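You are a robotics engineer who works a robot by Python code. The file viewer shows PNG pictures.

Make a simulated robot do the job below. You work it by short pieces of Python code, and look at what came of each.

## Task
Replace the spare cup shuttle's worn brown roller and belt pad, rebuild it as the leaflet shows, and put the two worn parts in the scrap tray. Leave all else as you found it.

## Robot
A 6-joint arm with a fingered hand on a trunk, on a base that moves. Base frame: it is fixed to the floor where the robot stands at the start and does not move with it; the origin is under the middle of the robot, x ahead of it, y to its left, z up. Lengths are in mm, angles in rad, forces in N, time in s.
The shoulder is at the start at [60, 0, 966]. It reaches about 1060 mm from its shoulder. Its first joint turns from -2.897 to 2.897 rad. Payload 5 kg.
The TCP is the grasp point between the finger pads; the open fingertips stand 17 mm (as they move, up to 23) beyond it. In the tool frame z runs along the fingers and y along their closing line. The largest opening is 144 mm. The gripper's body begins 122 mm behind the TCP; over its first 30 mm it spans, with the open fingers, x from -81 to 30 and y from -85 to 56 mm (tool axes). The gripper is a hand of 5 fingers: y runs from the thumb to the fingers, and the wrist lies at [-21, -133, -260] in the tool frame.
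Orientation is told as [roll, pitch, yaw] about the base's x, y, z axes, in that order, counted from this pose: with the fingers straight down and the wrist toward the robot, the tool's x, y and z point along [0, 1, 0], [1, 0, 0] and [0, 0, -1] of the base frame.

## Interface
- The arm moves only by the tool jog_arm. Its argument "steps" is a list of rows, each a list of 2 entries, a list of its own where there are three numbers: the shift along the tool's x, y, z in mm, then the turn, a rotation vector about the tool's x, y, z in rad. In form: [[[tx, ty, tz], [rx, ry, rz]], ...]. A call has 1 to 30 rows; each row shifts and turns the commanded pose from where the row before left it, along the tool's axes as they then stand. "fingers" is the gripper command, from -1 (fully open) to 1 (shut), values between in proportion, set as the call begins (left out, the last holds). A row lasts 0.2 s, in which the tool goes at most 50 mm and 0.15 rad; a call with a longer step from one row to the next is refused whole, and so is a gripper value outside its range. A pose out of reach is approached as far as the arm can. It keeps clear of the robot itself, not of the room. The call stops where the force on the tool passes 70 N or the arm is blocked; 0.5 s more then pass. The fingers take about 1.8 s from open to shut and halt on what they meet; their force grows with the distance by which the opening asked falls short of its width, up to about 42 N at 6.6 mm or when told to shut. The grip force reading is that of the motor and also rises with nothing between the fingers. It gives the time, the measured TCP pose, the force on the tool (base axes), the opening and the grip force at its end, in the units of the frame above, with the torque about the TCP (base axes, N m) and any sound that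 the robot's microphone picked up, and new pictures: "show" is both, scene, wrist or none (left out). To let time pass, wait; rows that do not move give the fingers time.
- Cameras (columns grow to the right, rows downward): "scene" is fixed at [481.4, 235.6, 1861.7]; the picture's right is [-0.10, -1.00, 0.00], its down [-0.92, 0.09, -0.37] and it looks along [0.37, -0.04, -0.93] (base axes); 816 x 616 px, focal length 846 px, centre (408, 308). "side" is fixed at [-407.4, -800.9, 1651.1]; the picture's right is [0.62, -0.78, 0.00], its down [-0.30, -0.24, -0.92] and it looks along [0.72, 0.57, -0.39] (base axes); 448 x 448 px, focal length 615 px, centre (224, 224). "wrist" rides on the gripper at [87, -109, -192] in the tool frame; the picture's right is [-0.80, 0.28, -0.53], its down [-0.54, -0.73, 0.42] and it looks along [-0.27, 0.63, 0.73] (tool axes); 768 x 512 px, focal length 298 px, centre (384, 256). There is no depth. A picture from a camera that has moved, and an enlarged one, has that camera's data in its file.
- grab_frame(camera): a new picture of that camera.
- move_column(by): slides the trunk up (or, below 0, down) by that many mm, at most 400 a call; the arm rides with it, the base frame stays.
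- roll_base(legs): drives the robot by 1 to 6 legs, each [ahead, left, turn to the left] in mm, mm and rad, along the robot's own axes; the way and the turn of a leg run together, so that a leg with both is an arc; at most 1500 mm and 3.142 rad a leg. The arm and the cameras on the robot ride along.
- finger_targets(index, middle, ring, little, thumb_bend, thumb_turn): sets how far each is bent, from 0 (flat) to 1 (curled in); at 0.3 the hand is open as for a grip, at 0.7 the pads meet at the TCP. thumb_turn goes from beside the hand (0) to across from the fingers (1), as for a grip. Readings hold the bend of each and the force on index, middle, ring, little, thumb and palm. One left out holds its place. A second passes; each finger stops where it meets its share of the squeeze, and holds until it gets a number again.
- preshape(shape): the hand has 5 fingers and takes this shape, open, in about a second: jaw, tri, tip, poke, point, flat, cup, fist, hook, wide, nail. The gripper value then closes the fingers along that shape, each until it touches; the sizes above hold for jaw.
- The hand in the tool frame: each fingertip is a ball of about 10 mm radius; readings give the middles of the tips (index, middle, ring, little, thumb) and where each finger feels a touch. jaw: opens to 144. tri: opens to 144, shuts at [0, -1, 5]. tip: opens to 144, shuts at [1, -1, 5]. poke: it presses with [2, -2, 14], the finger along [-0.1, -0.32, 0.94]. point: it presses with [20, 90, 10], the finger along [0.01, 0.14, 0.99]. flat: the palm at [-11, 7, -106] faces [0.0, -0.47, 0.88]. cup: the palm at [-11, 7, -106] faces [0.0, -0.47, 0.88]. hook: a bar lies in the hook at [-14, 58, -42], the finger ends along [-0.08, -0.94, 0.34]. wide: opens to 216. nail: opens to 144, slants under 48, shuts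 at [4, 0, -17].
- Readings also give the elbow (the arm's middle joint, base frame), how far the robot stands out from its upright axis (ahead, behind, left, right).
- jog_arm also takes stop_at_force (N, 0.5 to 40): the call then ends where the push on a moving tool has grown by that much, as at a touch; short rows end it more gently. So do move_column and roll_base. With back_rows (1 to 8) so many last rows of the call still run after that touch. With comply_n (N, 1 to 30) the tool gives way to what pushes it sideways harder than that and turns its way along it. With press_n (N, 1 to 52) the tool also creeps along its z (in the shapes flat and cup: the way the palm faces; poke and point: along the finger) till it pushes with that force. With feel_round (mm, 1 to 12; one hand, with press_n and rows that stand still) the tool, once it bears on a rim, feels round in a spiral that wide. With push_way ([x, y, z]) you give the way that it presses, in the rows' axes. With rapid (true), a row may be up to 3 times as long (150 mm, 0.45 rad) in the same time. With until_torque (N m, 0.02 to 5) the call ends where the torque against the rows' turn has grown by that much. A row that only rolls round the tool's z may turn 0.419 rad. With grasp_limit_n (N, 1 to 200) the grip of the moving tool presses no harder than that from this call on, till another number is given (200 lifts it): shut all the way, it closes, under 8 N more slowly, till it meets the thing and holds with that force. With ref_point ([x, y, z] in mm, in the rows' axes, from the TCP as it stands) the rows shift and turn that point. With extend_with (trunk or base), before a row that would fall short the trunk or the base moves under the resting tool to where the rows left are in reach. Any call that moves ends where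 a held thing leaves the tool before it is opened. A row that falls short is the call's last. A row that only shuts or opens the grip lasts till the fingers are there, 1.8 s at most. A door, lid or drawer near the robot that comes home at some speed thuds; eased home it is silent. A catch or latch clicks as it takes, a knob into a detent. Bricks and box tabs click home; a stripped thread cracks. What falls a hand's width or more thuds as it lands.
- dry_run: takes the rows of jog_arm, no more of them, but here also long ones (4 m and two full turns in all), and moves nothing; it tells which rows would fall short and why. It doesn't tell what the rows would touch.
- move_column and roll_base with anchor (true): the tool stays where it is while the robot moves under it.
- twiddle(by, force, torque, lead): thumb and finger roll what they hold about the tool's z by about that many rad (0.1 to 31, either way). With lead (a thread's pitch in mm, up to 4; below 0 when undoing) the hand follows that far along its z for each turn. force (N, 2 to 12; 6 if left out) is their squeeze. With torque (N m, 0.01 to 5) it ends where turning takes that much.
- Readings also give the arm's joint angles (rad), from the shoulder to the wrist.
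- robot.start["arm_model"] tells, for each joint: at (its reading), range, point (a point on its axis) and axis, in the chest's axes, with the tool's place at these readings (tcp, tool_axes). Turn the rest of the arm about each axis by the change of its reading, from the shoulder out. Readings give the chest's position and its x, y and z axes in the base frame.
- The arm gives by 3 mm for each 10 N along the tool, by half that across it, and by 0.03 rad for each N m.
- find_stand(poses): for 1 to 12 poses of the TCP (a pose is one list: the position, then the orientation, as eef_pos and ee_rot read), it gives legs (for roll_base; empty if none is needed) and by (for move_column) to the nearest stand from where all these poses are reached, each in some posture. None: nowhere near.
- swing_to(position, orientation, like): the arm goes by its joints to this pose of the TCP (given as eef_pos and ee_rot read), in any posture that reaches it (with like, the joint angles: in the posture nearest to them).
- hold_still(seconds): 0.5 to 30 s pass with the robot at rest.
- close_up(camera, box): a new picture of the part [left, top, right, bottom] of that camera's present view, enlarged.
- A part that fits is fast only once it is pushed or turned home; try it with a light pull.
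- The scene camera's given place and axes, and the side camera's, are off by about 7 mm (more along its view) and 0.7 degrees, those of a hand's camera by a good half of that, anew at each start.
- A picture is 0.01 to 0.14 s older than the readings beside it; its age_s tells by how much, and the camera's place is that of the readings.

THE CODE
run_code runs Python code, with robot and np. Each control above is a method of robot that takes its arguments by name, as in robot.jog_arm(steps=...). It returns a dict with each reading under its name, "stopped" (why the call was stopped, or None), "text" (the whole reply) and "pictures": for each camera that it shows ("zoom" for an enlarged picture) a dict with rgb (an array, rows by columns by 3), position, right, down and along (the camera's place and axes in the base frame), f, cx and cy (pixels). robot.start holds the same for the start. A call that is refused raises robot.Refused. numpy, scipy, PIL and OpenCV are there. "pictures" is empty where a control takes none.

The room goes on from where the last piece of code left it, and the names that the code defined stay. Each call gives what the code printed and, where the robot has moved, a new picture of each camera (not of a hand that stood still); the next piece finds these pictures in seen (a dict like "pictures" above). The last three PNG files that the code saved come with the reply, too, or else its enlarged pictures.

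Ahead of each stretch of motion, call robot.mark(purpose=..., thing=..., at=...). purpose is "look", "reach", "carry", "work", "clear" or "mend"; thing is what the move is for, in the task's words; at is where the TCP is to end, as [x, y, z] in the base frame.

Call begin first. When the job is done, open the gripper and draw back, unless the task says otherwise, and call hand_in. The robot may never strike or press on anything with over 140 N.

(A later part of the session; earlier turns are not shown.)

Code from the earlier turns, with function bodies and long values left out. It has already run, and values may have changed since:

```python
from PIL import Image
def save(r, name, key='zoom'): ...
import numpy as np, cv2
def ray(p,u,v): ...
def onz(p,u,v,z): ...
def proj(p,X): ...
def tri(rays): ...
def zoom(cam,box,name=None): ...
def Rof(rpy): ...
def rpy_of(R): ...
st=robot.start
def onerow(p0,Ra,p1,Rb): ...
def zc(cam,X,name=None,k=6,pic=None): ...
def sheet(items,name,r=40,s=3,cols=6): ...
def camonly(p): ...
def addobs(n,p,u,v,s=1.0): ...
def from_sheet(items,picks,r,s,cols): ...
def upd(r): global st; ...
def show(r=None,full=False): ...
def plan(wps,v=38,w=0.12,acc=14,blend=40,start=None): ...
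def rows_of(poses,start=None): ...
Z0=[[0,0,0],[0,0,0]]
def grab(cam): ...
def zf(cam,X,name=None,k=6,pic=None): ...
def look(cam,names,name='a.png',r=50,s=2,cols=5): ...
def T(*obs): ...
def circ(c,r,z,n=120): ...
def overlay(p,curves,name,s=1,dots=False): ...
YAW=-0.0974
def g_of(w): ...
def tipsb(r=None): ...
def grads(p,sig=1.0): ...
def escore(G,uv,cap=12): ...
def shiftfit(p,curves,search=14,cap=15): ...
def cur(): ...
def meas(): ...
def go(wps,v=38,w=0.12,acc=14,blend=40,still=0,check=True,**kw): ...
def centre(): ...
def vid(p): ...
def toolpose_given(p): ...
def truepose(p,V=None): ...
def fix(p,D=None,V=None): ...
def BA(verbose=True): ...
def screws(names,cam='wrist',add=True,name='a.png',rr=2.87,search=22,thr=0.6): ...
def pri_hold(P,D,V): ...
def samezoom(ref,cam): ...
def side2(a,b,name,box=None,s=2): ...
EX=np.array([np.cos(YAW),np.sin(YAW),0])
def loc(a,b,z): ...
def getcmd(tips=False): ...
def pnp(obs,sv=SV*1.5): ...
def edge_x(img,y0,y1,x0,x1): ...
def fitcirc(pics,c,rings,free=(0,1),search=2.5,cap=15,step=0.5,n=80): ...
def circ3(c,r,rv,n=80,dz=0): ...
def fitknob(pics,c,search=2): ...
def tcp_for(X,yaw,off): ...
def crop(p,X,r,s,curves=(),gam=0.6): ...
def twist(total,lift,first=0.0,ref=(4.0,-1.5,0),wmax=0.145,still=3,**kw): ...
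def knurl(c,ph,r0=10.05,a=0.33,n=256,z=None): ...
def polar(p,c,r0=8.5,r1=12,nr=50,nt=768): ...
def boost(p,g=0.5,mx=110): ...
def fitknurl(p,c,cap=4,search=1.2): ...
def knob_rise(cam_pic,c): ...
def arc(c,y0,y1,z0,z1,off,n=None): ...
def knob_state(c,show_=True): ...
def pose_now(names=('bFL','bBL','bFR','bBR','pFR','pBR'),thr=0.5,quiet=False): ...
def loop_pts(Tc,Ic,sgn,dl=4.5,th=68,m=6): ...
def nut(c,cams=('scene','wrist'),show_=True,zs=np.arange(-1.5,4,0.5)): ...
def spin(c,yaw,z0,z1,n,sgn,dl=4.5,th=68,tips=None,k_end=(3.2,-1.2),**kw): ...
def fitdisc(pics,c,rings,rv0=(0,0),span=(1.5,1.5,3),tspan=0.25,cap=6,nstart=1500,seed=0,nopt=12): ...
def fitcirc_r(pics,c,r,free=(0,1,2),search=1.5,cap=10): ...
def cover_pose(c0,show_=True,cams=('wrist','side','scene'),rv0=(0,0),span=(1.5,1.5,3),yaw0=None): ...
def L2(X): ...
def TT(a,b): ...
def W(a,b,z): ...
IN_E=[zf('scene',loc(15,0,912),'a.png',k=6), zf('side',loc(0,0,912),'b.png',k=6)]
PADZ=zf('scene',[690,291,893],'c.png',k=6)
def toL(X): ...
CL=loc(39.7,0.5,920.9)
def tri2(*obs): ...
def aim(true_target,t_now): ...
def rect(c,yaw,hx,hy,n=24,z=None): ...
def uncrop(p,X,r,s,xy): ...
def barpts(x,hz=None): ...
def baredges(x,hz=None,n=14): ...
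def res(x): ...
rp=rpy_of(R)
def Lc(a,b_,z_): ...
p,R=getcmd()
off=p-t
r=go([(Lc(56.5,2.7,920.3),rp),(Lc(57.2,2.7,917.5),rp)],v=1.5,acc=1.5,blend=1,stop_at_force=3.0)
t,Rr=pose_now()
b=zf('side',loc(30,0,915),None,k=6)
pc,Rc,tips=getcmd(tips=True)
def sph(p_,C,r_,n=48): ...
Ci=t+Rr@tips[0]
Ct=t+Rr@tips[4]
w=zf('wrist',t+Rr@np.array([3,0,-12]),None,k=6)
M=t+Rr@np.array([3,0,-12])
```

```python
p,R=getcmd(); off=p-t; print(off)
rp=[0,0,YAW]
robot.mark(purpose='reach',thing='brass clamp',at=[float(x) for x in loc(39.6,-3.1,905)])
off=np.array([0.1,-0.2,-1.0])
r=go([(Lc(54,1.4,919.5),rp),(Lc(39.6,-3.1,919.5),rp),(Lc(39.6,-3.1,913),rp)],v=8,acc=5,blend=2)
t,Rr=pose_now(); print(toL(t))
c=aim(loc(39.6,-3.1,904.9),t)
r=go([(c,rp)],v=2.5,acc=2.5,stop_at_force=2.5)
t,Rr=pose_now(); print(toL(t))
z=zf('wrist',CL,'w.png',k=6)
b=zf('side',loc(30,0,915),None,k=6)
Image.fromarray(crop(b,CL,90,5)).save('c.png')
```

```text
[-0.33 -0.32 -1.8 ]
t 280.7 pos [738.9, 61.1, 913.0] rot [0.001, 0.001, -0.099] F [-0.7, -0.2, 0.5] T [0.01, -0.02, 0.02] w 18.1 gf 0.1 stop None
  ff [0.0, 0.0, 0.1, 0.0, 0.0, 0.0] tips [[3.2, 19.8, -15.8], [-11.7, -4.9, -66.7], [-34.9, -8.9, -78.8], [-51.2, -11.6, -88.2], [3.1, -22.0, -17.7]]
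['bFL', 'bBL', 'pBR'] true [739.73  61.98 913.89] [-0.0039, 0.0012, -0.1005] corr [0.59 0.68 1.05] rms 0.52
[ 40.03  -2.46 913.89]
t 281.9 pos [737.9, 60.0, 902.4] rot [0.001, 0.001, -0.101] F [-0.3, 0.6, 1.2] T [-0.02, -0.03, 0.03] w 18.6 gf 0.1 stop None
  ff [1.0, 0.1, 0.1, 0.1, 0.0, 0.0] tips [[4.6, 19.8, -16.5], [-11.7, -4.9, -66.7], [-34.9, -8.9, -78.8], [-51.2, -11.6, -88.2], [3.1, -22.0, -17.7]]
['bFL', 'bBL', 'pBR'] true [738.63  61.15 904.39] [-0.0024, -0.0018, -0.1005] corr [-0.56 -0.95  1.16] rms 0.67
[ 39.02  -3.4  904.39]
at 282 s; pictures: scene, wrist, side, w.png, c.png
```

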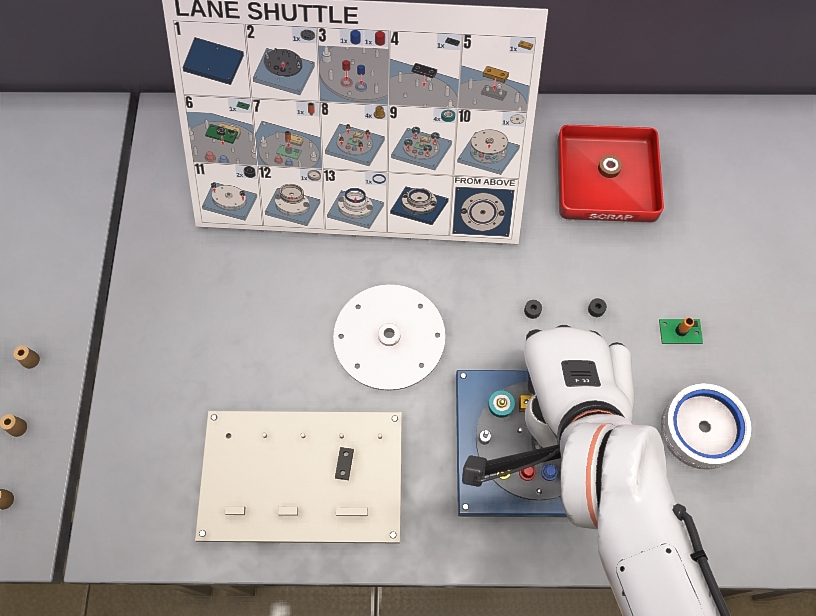

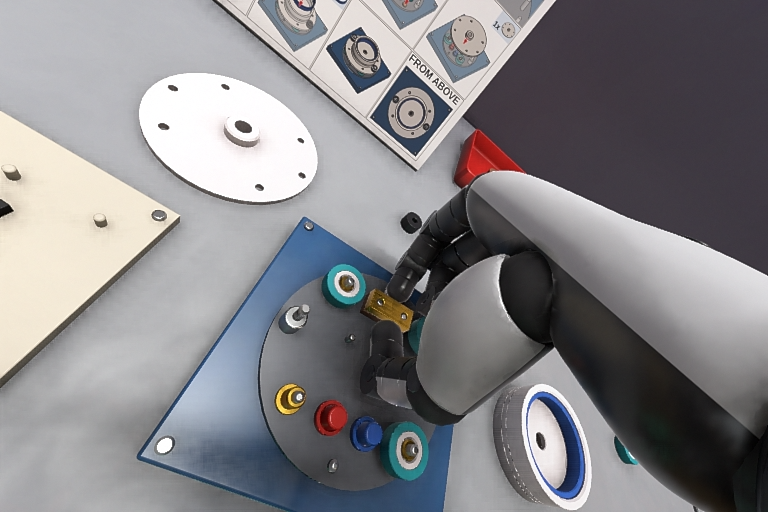

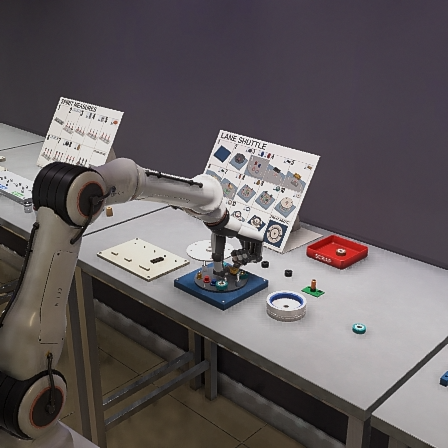

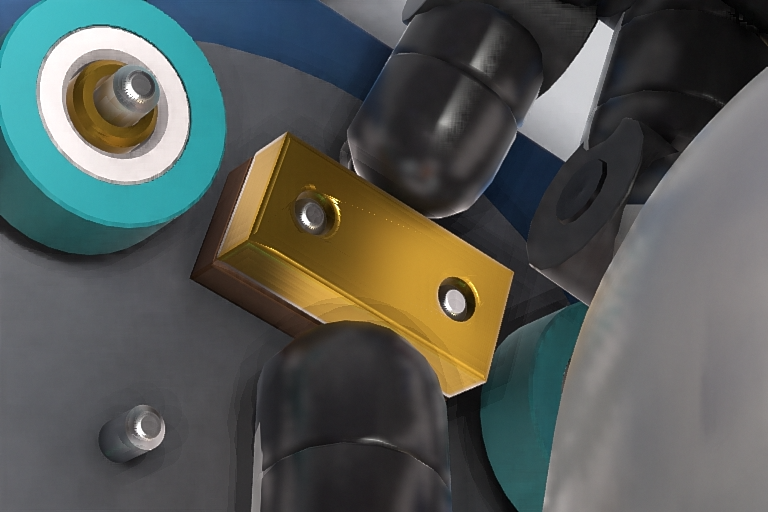

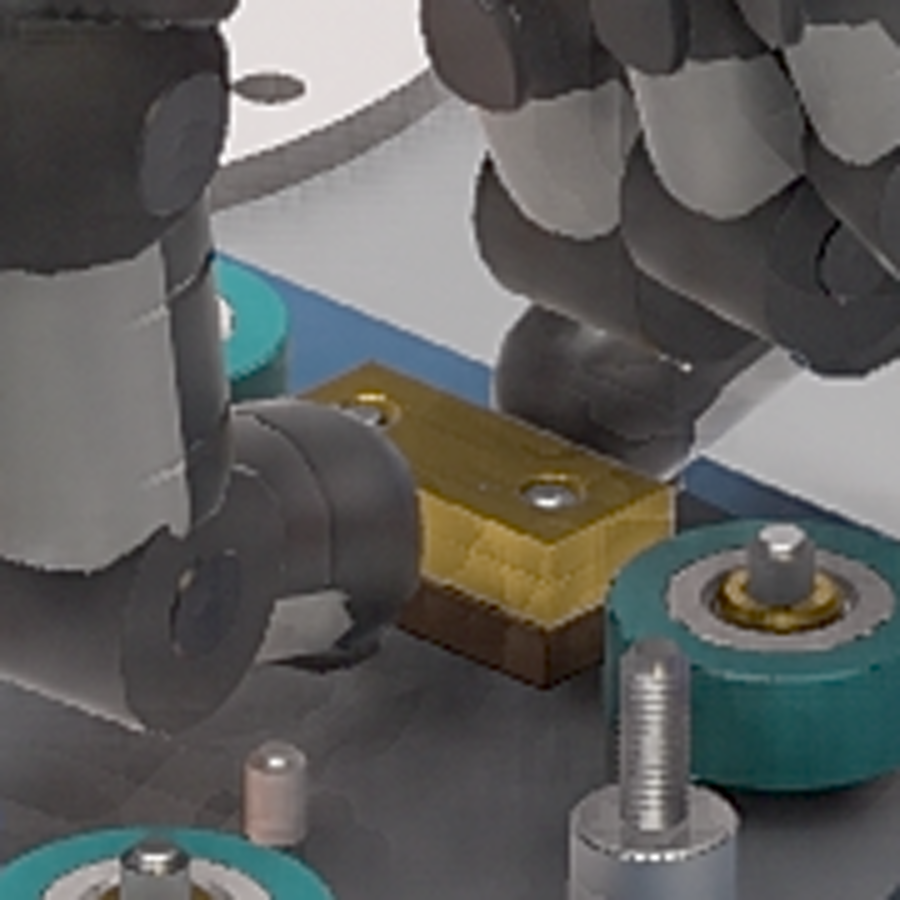

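```python
print(st.get('touch'))
r=upd(robot.jog_arm(steps=[Z0]*7,fingers=1.0,grasp_limit_n=6)); show(r); print(r.get('touch'))
t,Rr=pose_now(); print(toL(t)); print('clamp top centre in tool',Rr.T@(loc(39.6,0.3,920.9)-t))
z=zf('wrist',CL,'w.png',k=6)
```

```text
[[4.5, 19.8, -5.5], None, None, None, None]
t 283.9 pos [737.9, 59.7, 902.4] rot [0.001, 0.002, -0.101] F [2.0, 0.0, 0.7] T [-0.01, 0.05, -0.04] w 12.4 gf 5.6 stop None
  ff [6.3, 0.0, 0.0, 0.1, 3.2, 0.1] tips [[4.5, 16.1, -14.8], [-12.6, -4.1, -83.1], [-36.0, -7.3, -93.4], [-52.8, -7.0, -99.9], [4.5, -16.4, -17.8]]
[[4.5, 9.5, -15.1], None, None, None, [3.5, -6.9, -15.9]]
['bFL', 'bBL', 'pBR'] true [738.67  60.86 904.25] [-0.0019, -0.0006, -0.1009] corr [-0.51 -0.97  1.05] rms 0.78
[ 39.08  -3.67 904.25]
clamp top centre in tool [  3.94   0.51 -16.66]
at 284 s; pictures: scene, wrist, side, w.png
```

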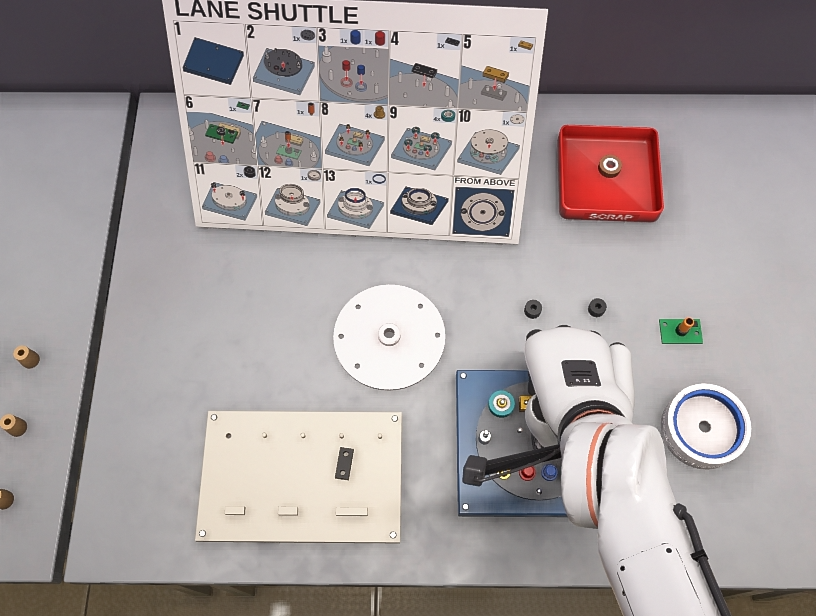

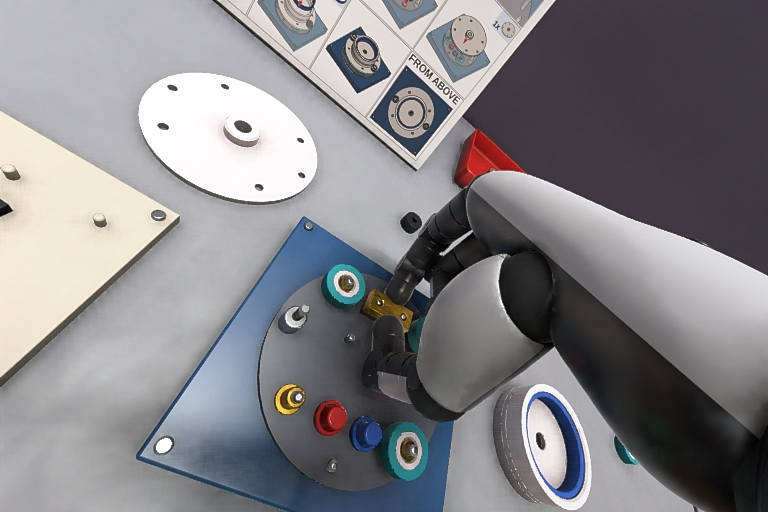

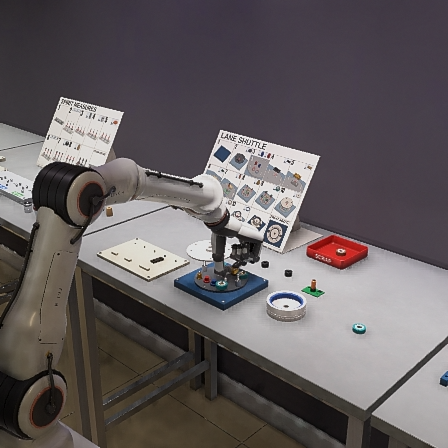

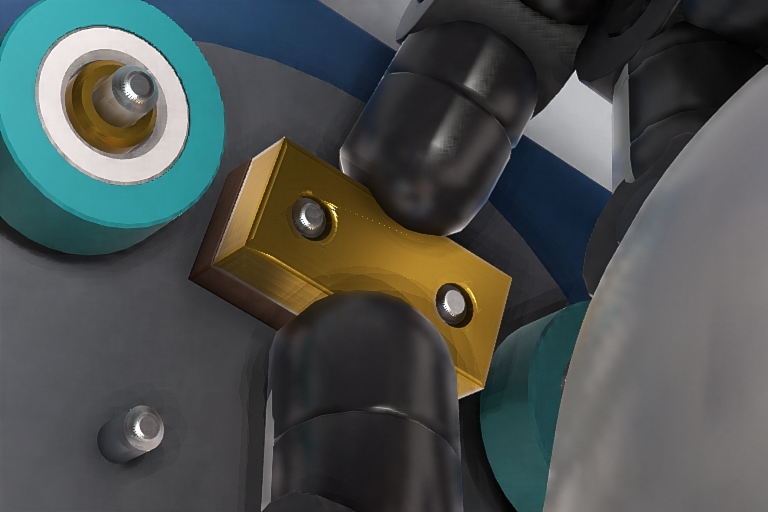

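```python
robot.mark(purpose='carry',thing='brass clamp',at=[640,288,890])
p,R=getcmd(); rp=rpy_of(R)
CL_GRIP=dict(true=(t,Rr),cmd=getcmd(),pic=z)
r=go([(p+EX*1.1+[0,0,1.2],rp),(p+EX*1.1+[0,0,6],rp)],v=1.6,acc=1.6,blend=0.3,stop_at_force=4); print(r.get('touch'))
t,Rr=pose_now(); print(toL(t))
z=zf('wrist',CL+[0,0,4],'w.png',k=6)
b=zf('side',loc(30,0,915),None,k=6)
Image.fromarray(crop(b,CL,90,5)).save('c.png')
```

```text
t 285.2 pos [739.5, 59.9, 909.2] rot [0.001, 0.001, -0.099] F [0.2, -0.2, 0.2] T [-0.04, -0.01, -0.04] w 12.3 gf 5.9 stop None
  ff [4.0, 0.1, 0.0, 0.1, 4.2, 0.0] tips [[4.5, 16.1, -14.8], [-12.6, -4.1, -83.1], [-36.0, -7.3, -93.4], [-52.8, -7.0, -99.9], [4.5, -16.4, -17.8]]
[[4.3, 7.4, -16.5], None, None, None, [3.9, -8.3, -16.0]]
['bFL', 'bBL', 'pBR'] true [740.    61.23 909.42] [-0.0016, -0.0013, -0.1002] corr [0.55 0.19 1.13] rms 0.78
[ 40.38  -3.17 909.42]
at 285 s; pictures: scene, wrist, side, w.png, c.png
```

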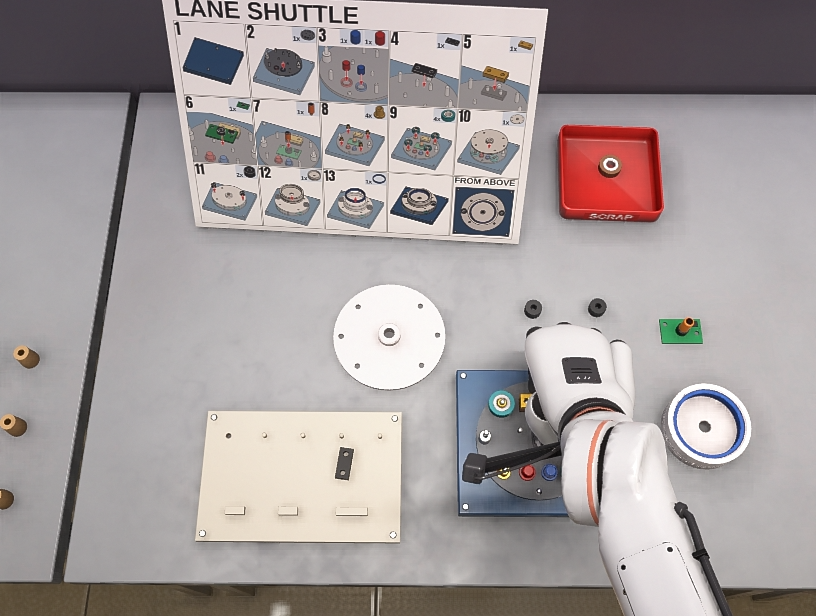

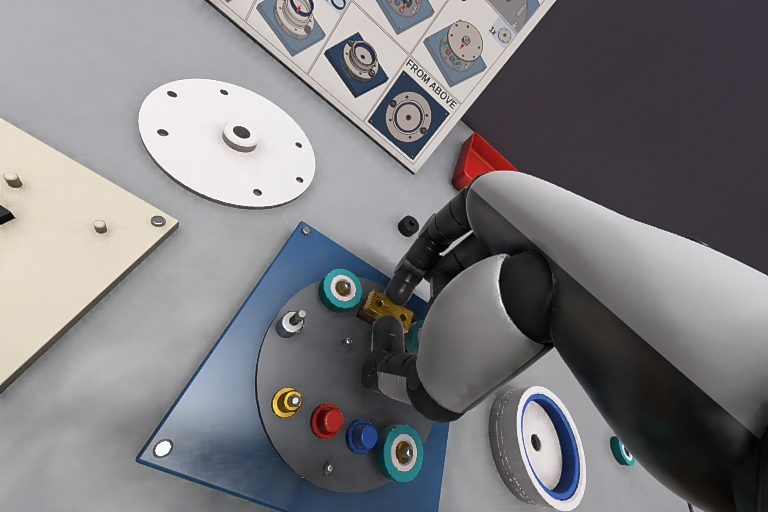

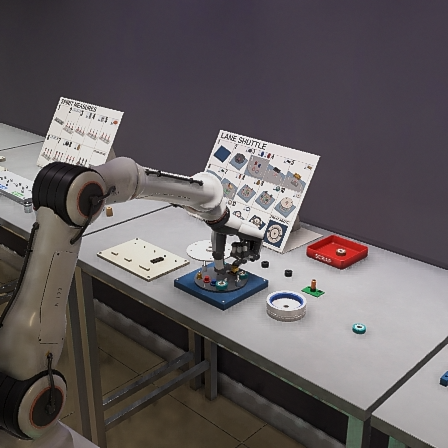

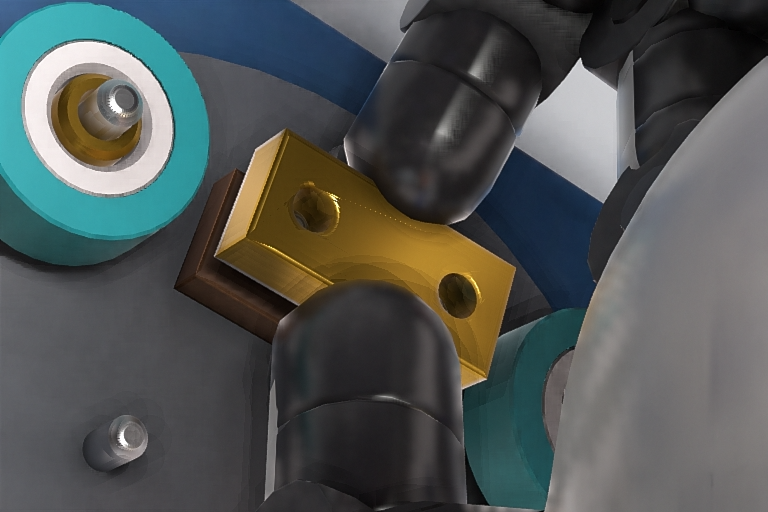

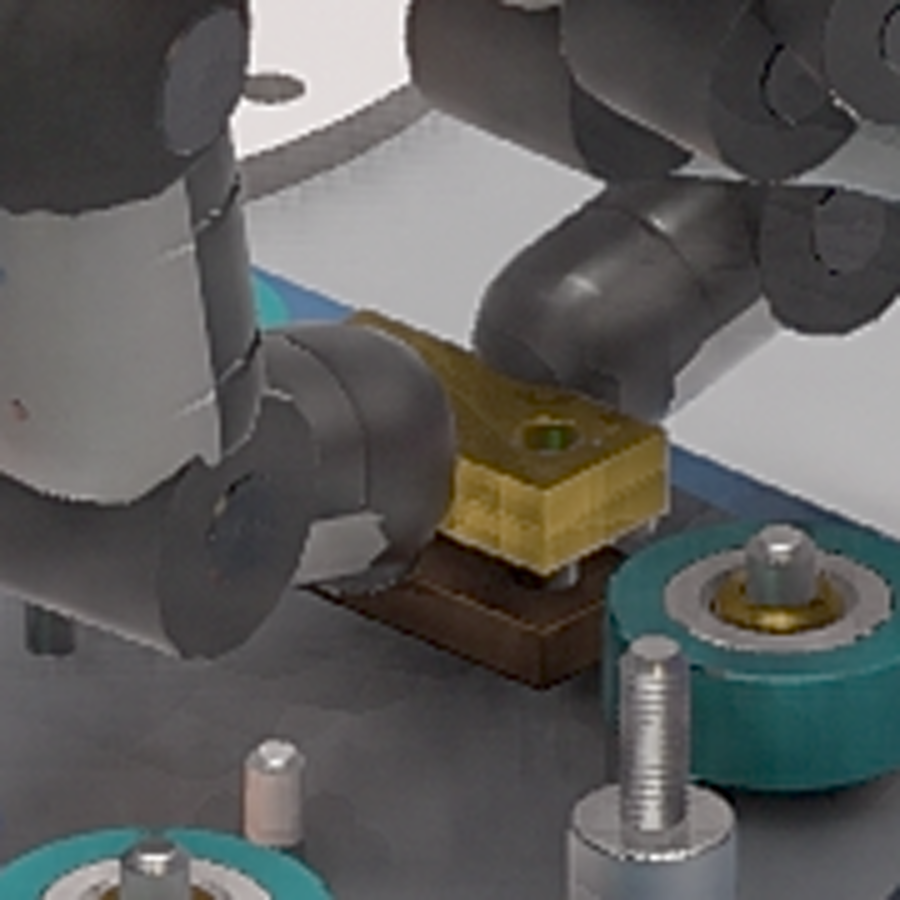

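```python
cs=[onz(fix(PADZ),*uv,897.3) for uv in [(359,546),(551,548),(551,593),(359,591)]]
RIB=np.mean(cs,0); print(np.round(cs,1),RIB, np.arctan2(*( (cs[0]-cs[1])[[1,0]]))-np.pi/2)
p,R=getcmd(); rp=rpy_of(R)
r=go([(p+[0,0,9],rp)],v=2.5,acc=2,stop_at_force=3); print(r.get('touch'))
assert r['stopped'] is None
z=zf('wrist',CL+[0,0,14],'w.png',k=6); t,Rr=pose_now()
CL_HELD=dict(pic=z,true=(t,Rr))
```

```text
[[645.2 302.6 897.3]
 [641.6 266.8 897.3]
 [633.3 267.4 897.3]
 [636.9 303.1 897.3]] [639.26 284.99 897.3 ] -0.10049152960670016
t 286.6 pos [740.3, 59.5, 918.0] rot [0.001, 0.001, -0.101] F [0.3, -0.3, -0.5] T [0.0, 0.01, -0.02] w 12.2 gf 5.9 stop None
  ff [4.2, 0.0, 0.1, 0.0, 4.1, 0.0] tips [[4.5, 16.1, -14.8], [-12.6, -4.1, -83.1], [-36.0, -7.3, -93.4], [-52.8, -7.0, -99.9], [4.5, -16.4, -17.8]]
[[4.3, 7.9, -15.7], None, None, None, [4.0, -7.7, -15.8]]
['bFL', 'bBL', 'pBR'] true [740.28  60.81 918.49] [-0.0038, 0.0004, -0.1009] corr [ 0.07 -0.76 -0.05] rms 0.47
at 287 s; pictures: scene, wrist, side, w.png
```

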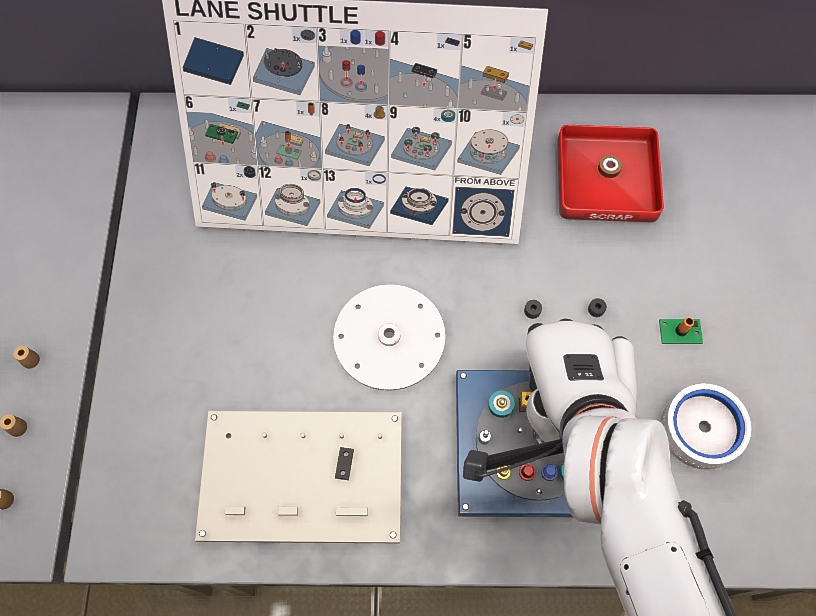

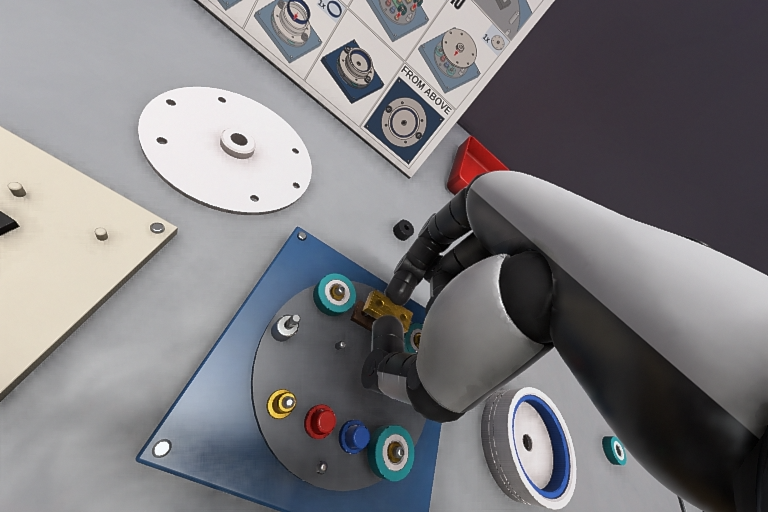

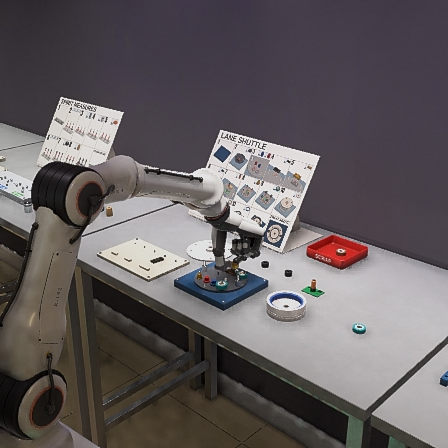

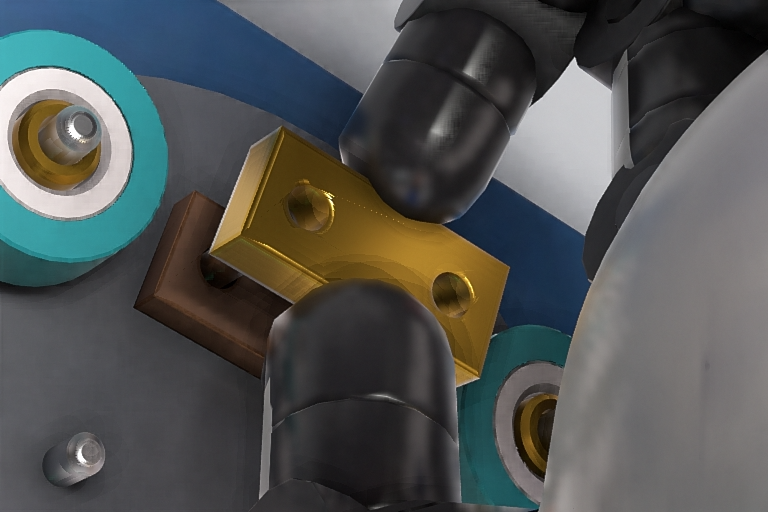

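```python
p,R=getcmd(); rp=[0,0,YAW]
H=tcp_for([RIB[0],RIB[1],889.2],YAW,(4.0,0.0))
r=go([(p+[0,0,32],rp),([690,190,952],rp),(H+[0,0,40],rp),(H+[0,0,7],rp)],v=32,acc=10,blend=25); print(r.get('touch'))
t,Rr=pose_now(); print(t-H)
z=zf('wrist',RIB+[0,0,8],'w.png',k=5)
b=zf('side',RIB,'b.png',k=6)
```

```text
t 289.7 pos [638.7, 282.4, 895.6] rot [-0.001, 0.003, -0.095] F [0.1, 0.2, -0.4] T [-0.01, -0.02, -0.01] w 12.3 gf 5.8 stop None
  ff [4.1, 0.0, 0.0, 0.0, 4.0, 0.0] tips [[4.5, 16.1, -14.8], [-12.6, -4.1, -83.1], [-36.0, -7.3, -93.4], [-52.8, -7.0, -99.9], [4.5, -16.4, -17.8]]
[[3.5, 8.0, -16.3], None, None, None, [2.9, -8.4, -15.7]]
['bFR', 'pBR'] true [639.76 282.82 895.94] [-0.0015, 0.0038, -0.0967] corr [-0.63 -1.9  -0.02] rms 0.07
[0.89 1.81 6.74]
at 290 s; pictures: scene, wrist, side, w.png, b.png
```

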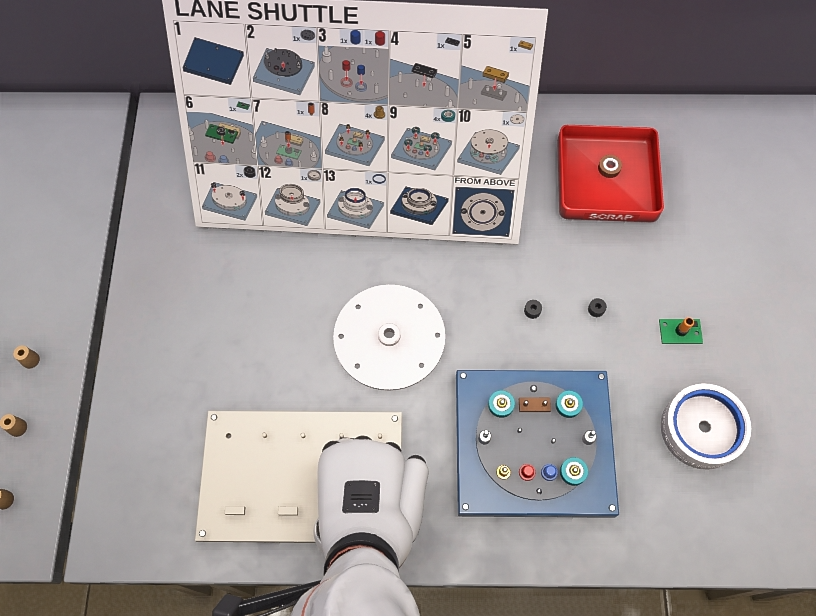

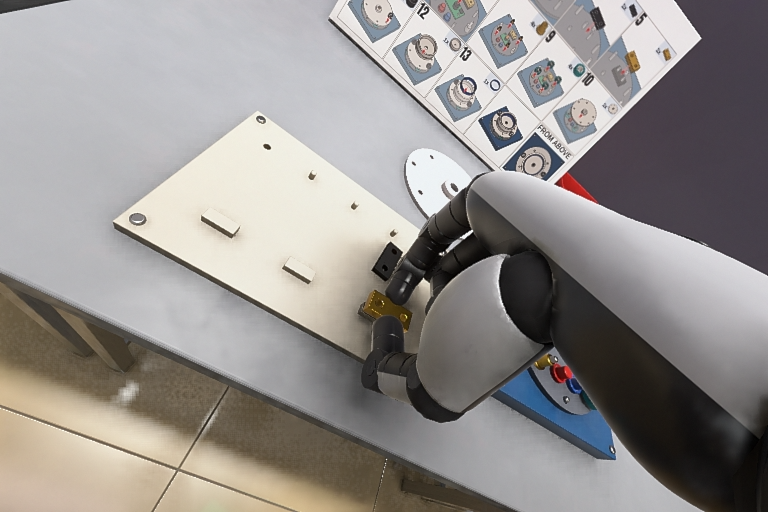

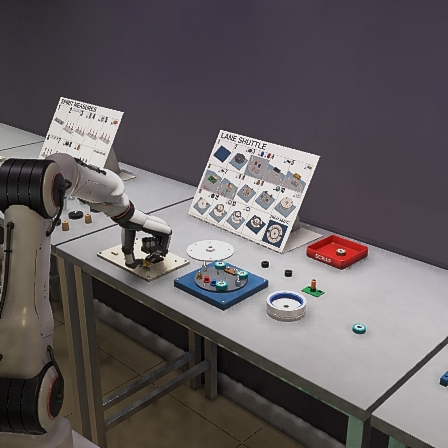

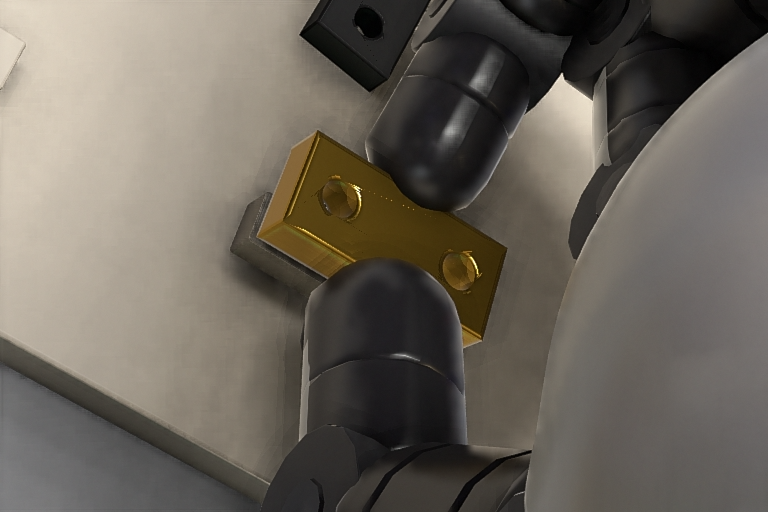

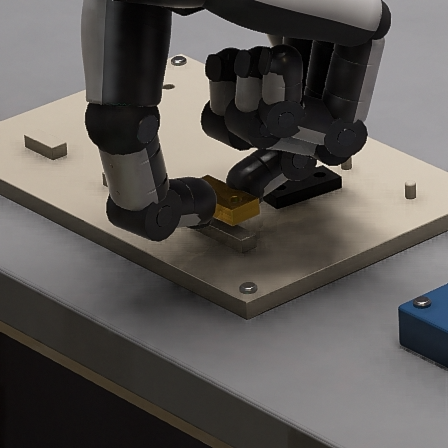

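```python
c=aim(H+[0,0,-2.5],t)+[0,0.4,0]
r=go([(c+[0,0,6],rp),(c,rp)],v=2.0,acc=2,blend=1,stop_at_force=2.5); print(r.get('touch'), getcmd()[0])
t,Rr=pose_now(names=('bFR','pBR','pFL','pBL','bBR','pFR')); print(t-H)
z=zf('wrist',RIB+[0,0,5],'w.png',k=5)
b=zf('side',RIB,None,k=6); Image.fromarray(crop(b,RIB+[0,0,4],90,5)).save('b.png')
IN_G=[zf('scene',loc(15,0,912),'a.png',k=6), zf('side',loc(20,0,912),None,k=6)]
```

```text
t 291.4 pos [639.1, 280.6, 887.8] rot [-0.001, 0.003, -0.095] F [-0.9, 0.1, -0.1] T [-0.04, -0.02, 0.03] w 12.3 gf 6.4 stop None
  ff [4.7, 0.1, 0.1, 0.1, 4.5, 0.0] tips [[4.5, 16.1, -14.8], [-12.6, -4.1, -83.1], [-35.0, -6.6, -92.8], [-52.8, -7.0, -99.9], [3.6, -17.2, -17.5]]
[[3.3, 7.8, -16.0], None, None, None, [3.4, -8.3, -16.3]] [638.15 279.55 887.  ]
['bFR', 'pFL', 'pBL'] true [638.6  280.27 888.34] [-0.0003, 0.0042, -0.0954] corr [-0.54  0.12  0.03] rms 0.17
[-0.27 -0.73 -0.86]
at 291 s; pictures: scene, wrist, side, w.png, b.png, a.png
```

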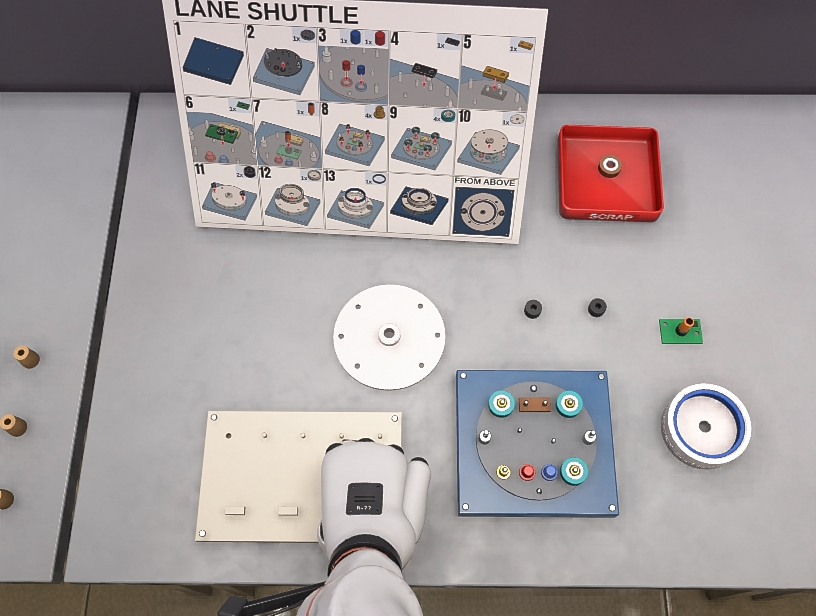

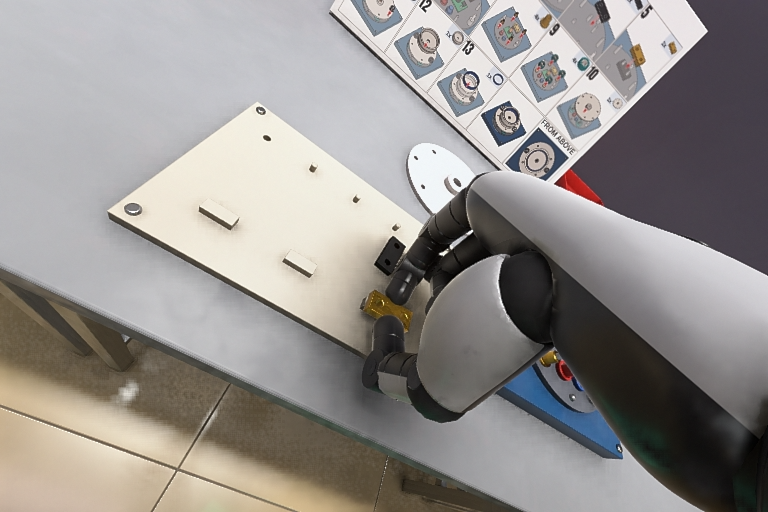

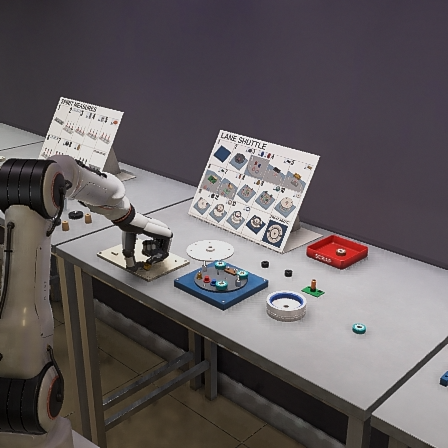

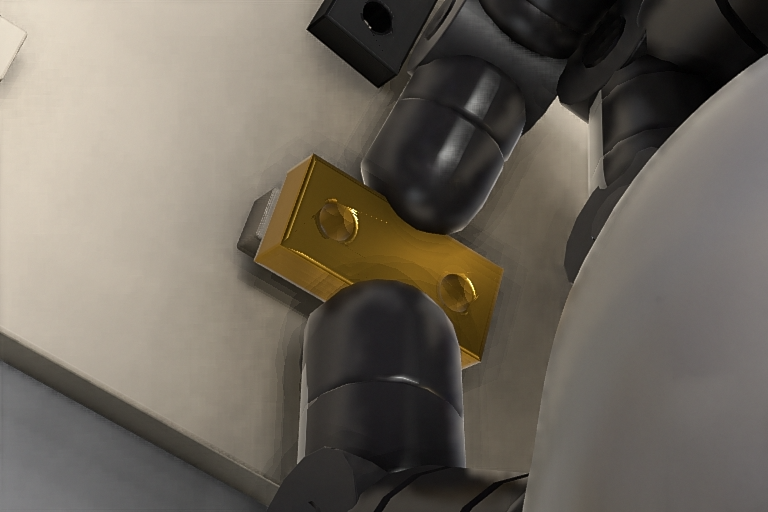

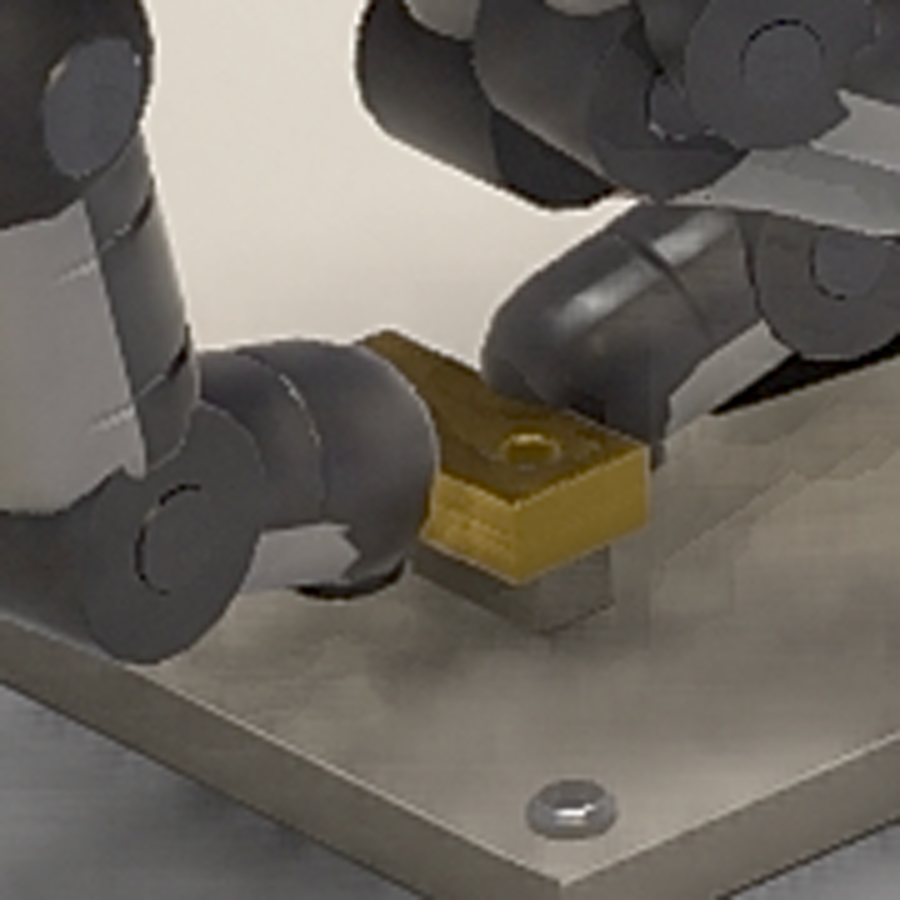

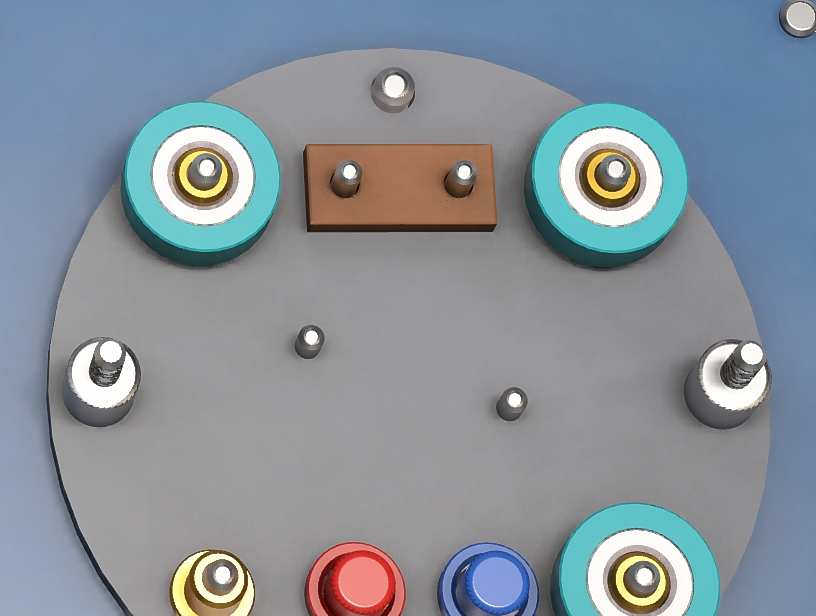

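```python
a=IN_G[0]
for n,uv,zz in [('pinL',(348,172),921.0),('pinR',(464,172),921.0),('c1',(308,144),912.3),('c2',(492,144),912.3),('c3',(497,224),912.3),('c4',(310,224),912.3),('pcbL',(311,337),915.0),('pcbR',(514.5,399.5),915.0),('lp',(394,85),910.2)]:
    X=onz(fix(a),*uv,zz); print(n,np.round(X,2),toL(X))
p,R=getcmd()
r=go([(p+[0,0,-1.2],rp)],v=1.2,acc=2,stop_at_force=2)
CL_PARK=dict(cmd=getcmd(),st=dict(st))
robot.mark(purpose='clear',thing='brass clamp',at=[float(H[0]),float(H[1]),925])
r=upd(robot.jog_arm(steps=[Z0]*3,fingers=g_of(17.5))); show(r)
CL_PARK['pic']=zf('wrist',RIB+[0,0,5],None,k=5); CL_PARK['true']=pose_now(names=('bFR','pBR','pFL','pBL','bBR','pFR'))
p,R=getcmd()
HP=loc(39.9,5.6,901.7)
robot.mark(purpose='reach',thing='worn belt pad',at=[float(x) for x in HP])
r=go([(p+[0,0,40],rp),([690,190,955],rp),(HP+[0,0,50],rp),(HP+[0,0,13],rp)],blend=25)
t,Rr=pose_now(); print(toL(t))
z=zf('wrist',loc(25,5,912),'w.png',k=4)
b=zf('side',loc(30,0,915),None,k=6); Image.fromarray(crop(b,CL,110,4)).save('c.png')
CL_PARK['scene']=zf('scene',RIB+[25,0,0],'a.png',k=6)
```

```text
pinL [740.31  75.97 921.  ] [ 39.25  11.52 921.  ]
pinR [738.3   53.83 921.  ] [ 39.41 -10.71 921.  ]
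c1 [748.93  81.44 912.3 ] [ 47.3   17.81 912.3 ]
c2 [745.71  45.92 912.3 ] [ 47.54 -17.87 912.3 ]
c3 [729.81  47.4  912.3 ] [ 31.57 -17.93 912.3 ]
c4 [733.06  83.29 912.3 ] [ 31.32  18.1  912.3 ]
pcbL [710.37  86.61 915.  ] [  8.42  19.2  915.  ]
pcbR [694.89  49.88 915.  ] [ -3.41 -18.86 915.  ]
lp [759.82  62.73 910.2 ] [ 59.96   0.24 910.2 ]
t 292.6 pos [638.5, 280.6, 887.3] rot [-0.001, 0.003, -0.095] F [0.2, -0.4, 0.6] T [0.0, -0.07, 0.0] w 12.6 gf 6.6 stop stopped in row 2: the force on the tool changed by as much as was asked; the commanded pose now lies on the row's line, as far along as the tool got
  ff [5.3, 0.1, 0.1, 0.0, 4.9, 0.1] tips [[4.5, 16.1, -14.8], [-12.6, -4.1, -83.1], [-35.0, -6.6, -92.8], [-52.8, -7.0, -99.9], [3.6, -17.2, -17.5]]
t 294.1 pos [638.4, 280.7, 886.9] rot [-0.001, 0.003, -0.095] F [0.1, -0.3, -0.2] T [0.02, 0.02, 0.02] w 17.2 gf 0.1 stop None
  ff [0.1, 0.0, 0.1, 0.0, 0.0, 0.0] tips [[3.7, 18.9, -15.7], [-11.7, -5.5, -74.4], [-35.2, -8.9, -87.3], [-52.9, -8.6, -94.5], [3.2, -20.0, -17.3]]
['bFR', 'pFL', 'pBL'] true [638.31 280.46 887.44] [-0.0004, 0.0041, -0.0953] corr [-0.24 -0.44 -0.  ] rms 0.13
t 296.7 pos [738.7, 70.7, 915.0] rot [0.001, 0.005, -0.095] F [0.8, 0.0, -0.4] T [-0.01, 0.03, -0.01] w 18.1 gf 0.1 stop None
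  ff [0.1, 0.0, 0.1, 0.0, 0.0, 0.0] tips [[3.7, 18.9, -15.7], [-12.6, -5.6, -67.2], [-34.4, -10.6, -78.4], [-51.4, -11.7, -88.0], [3.2, -20.0, -17.3]]
['bFL', 'bBL', 'pBR'] true [739.07  71.6  915.81] [-0.0022, 0.0038, -0.0959] corr [-0.11  0.23  0.63] rms 0.55
[ 38.44   7.05 915.81]
at 297 s; pictures: scene, wrist, side, w.png, c.png, a.png
```

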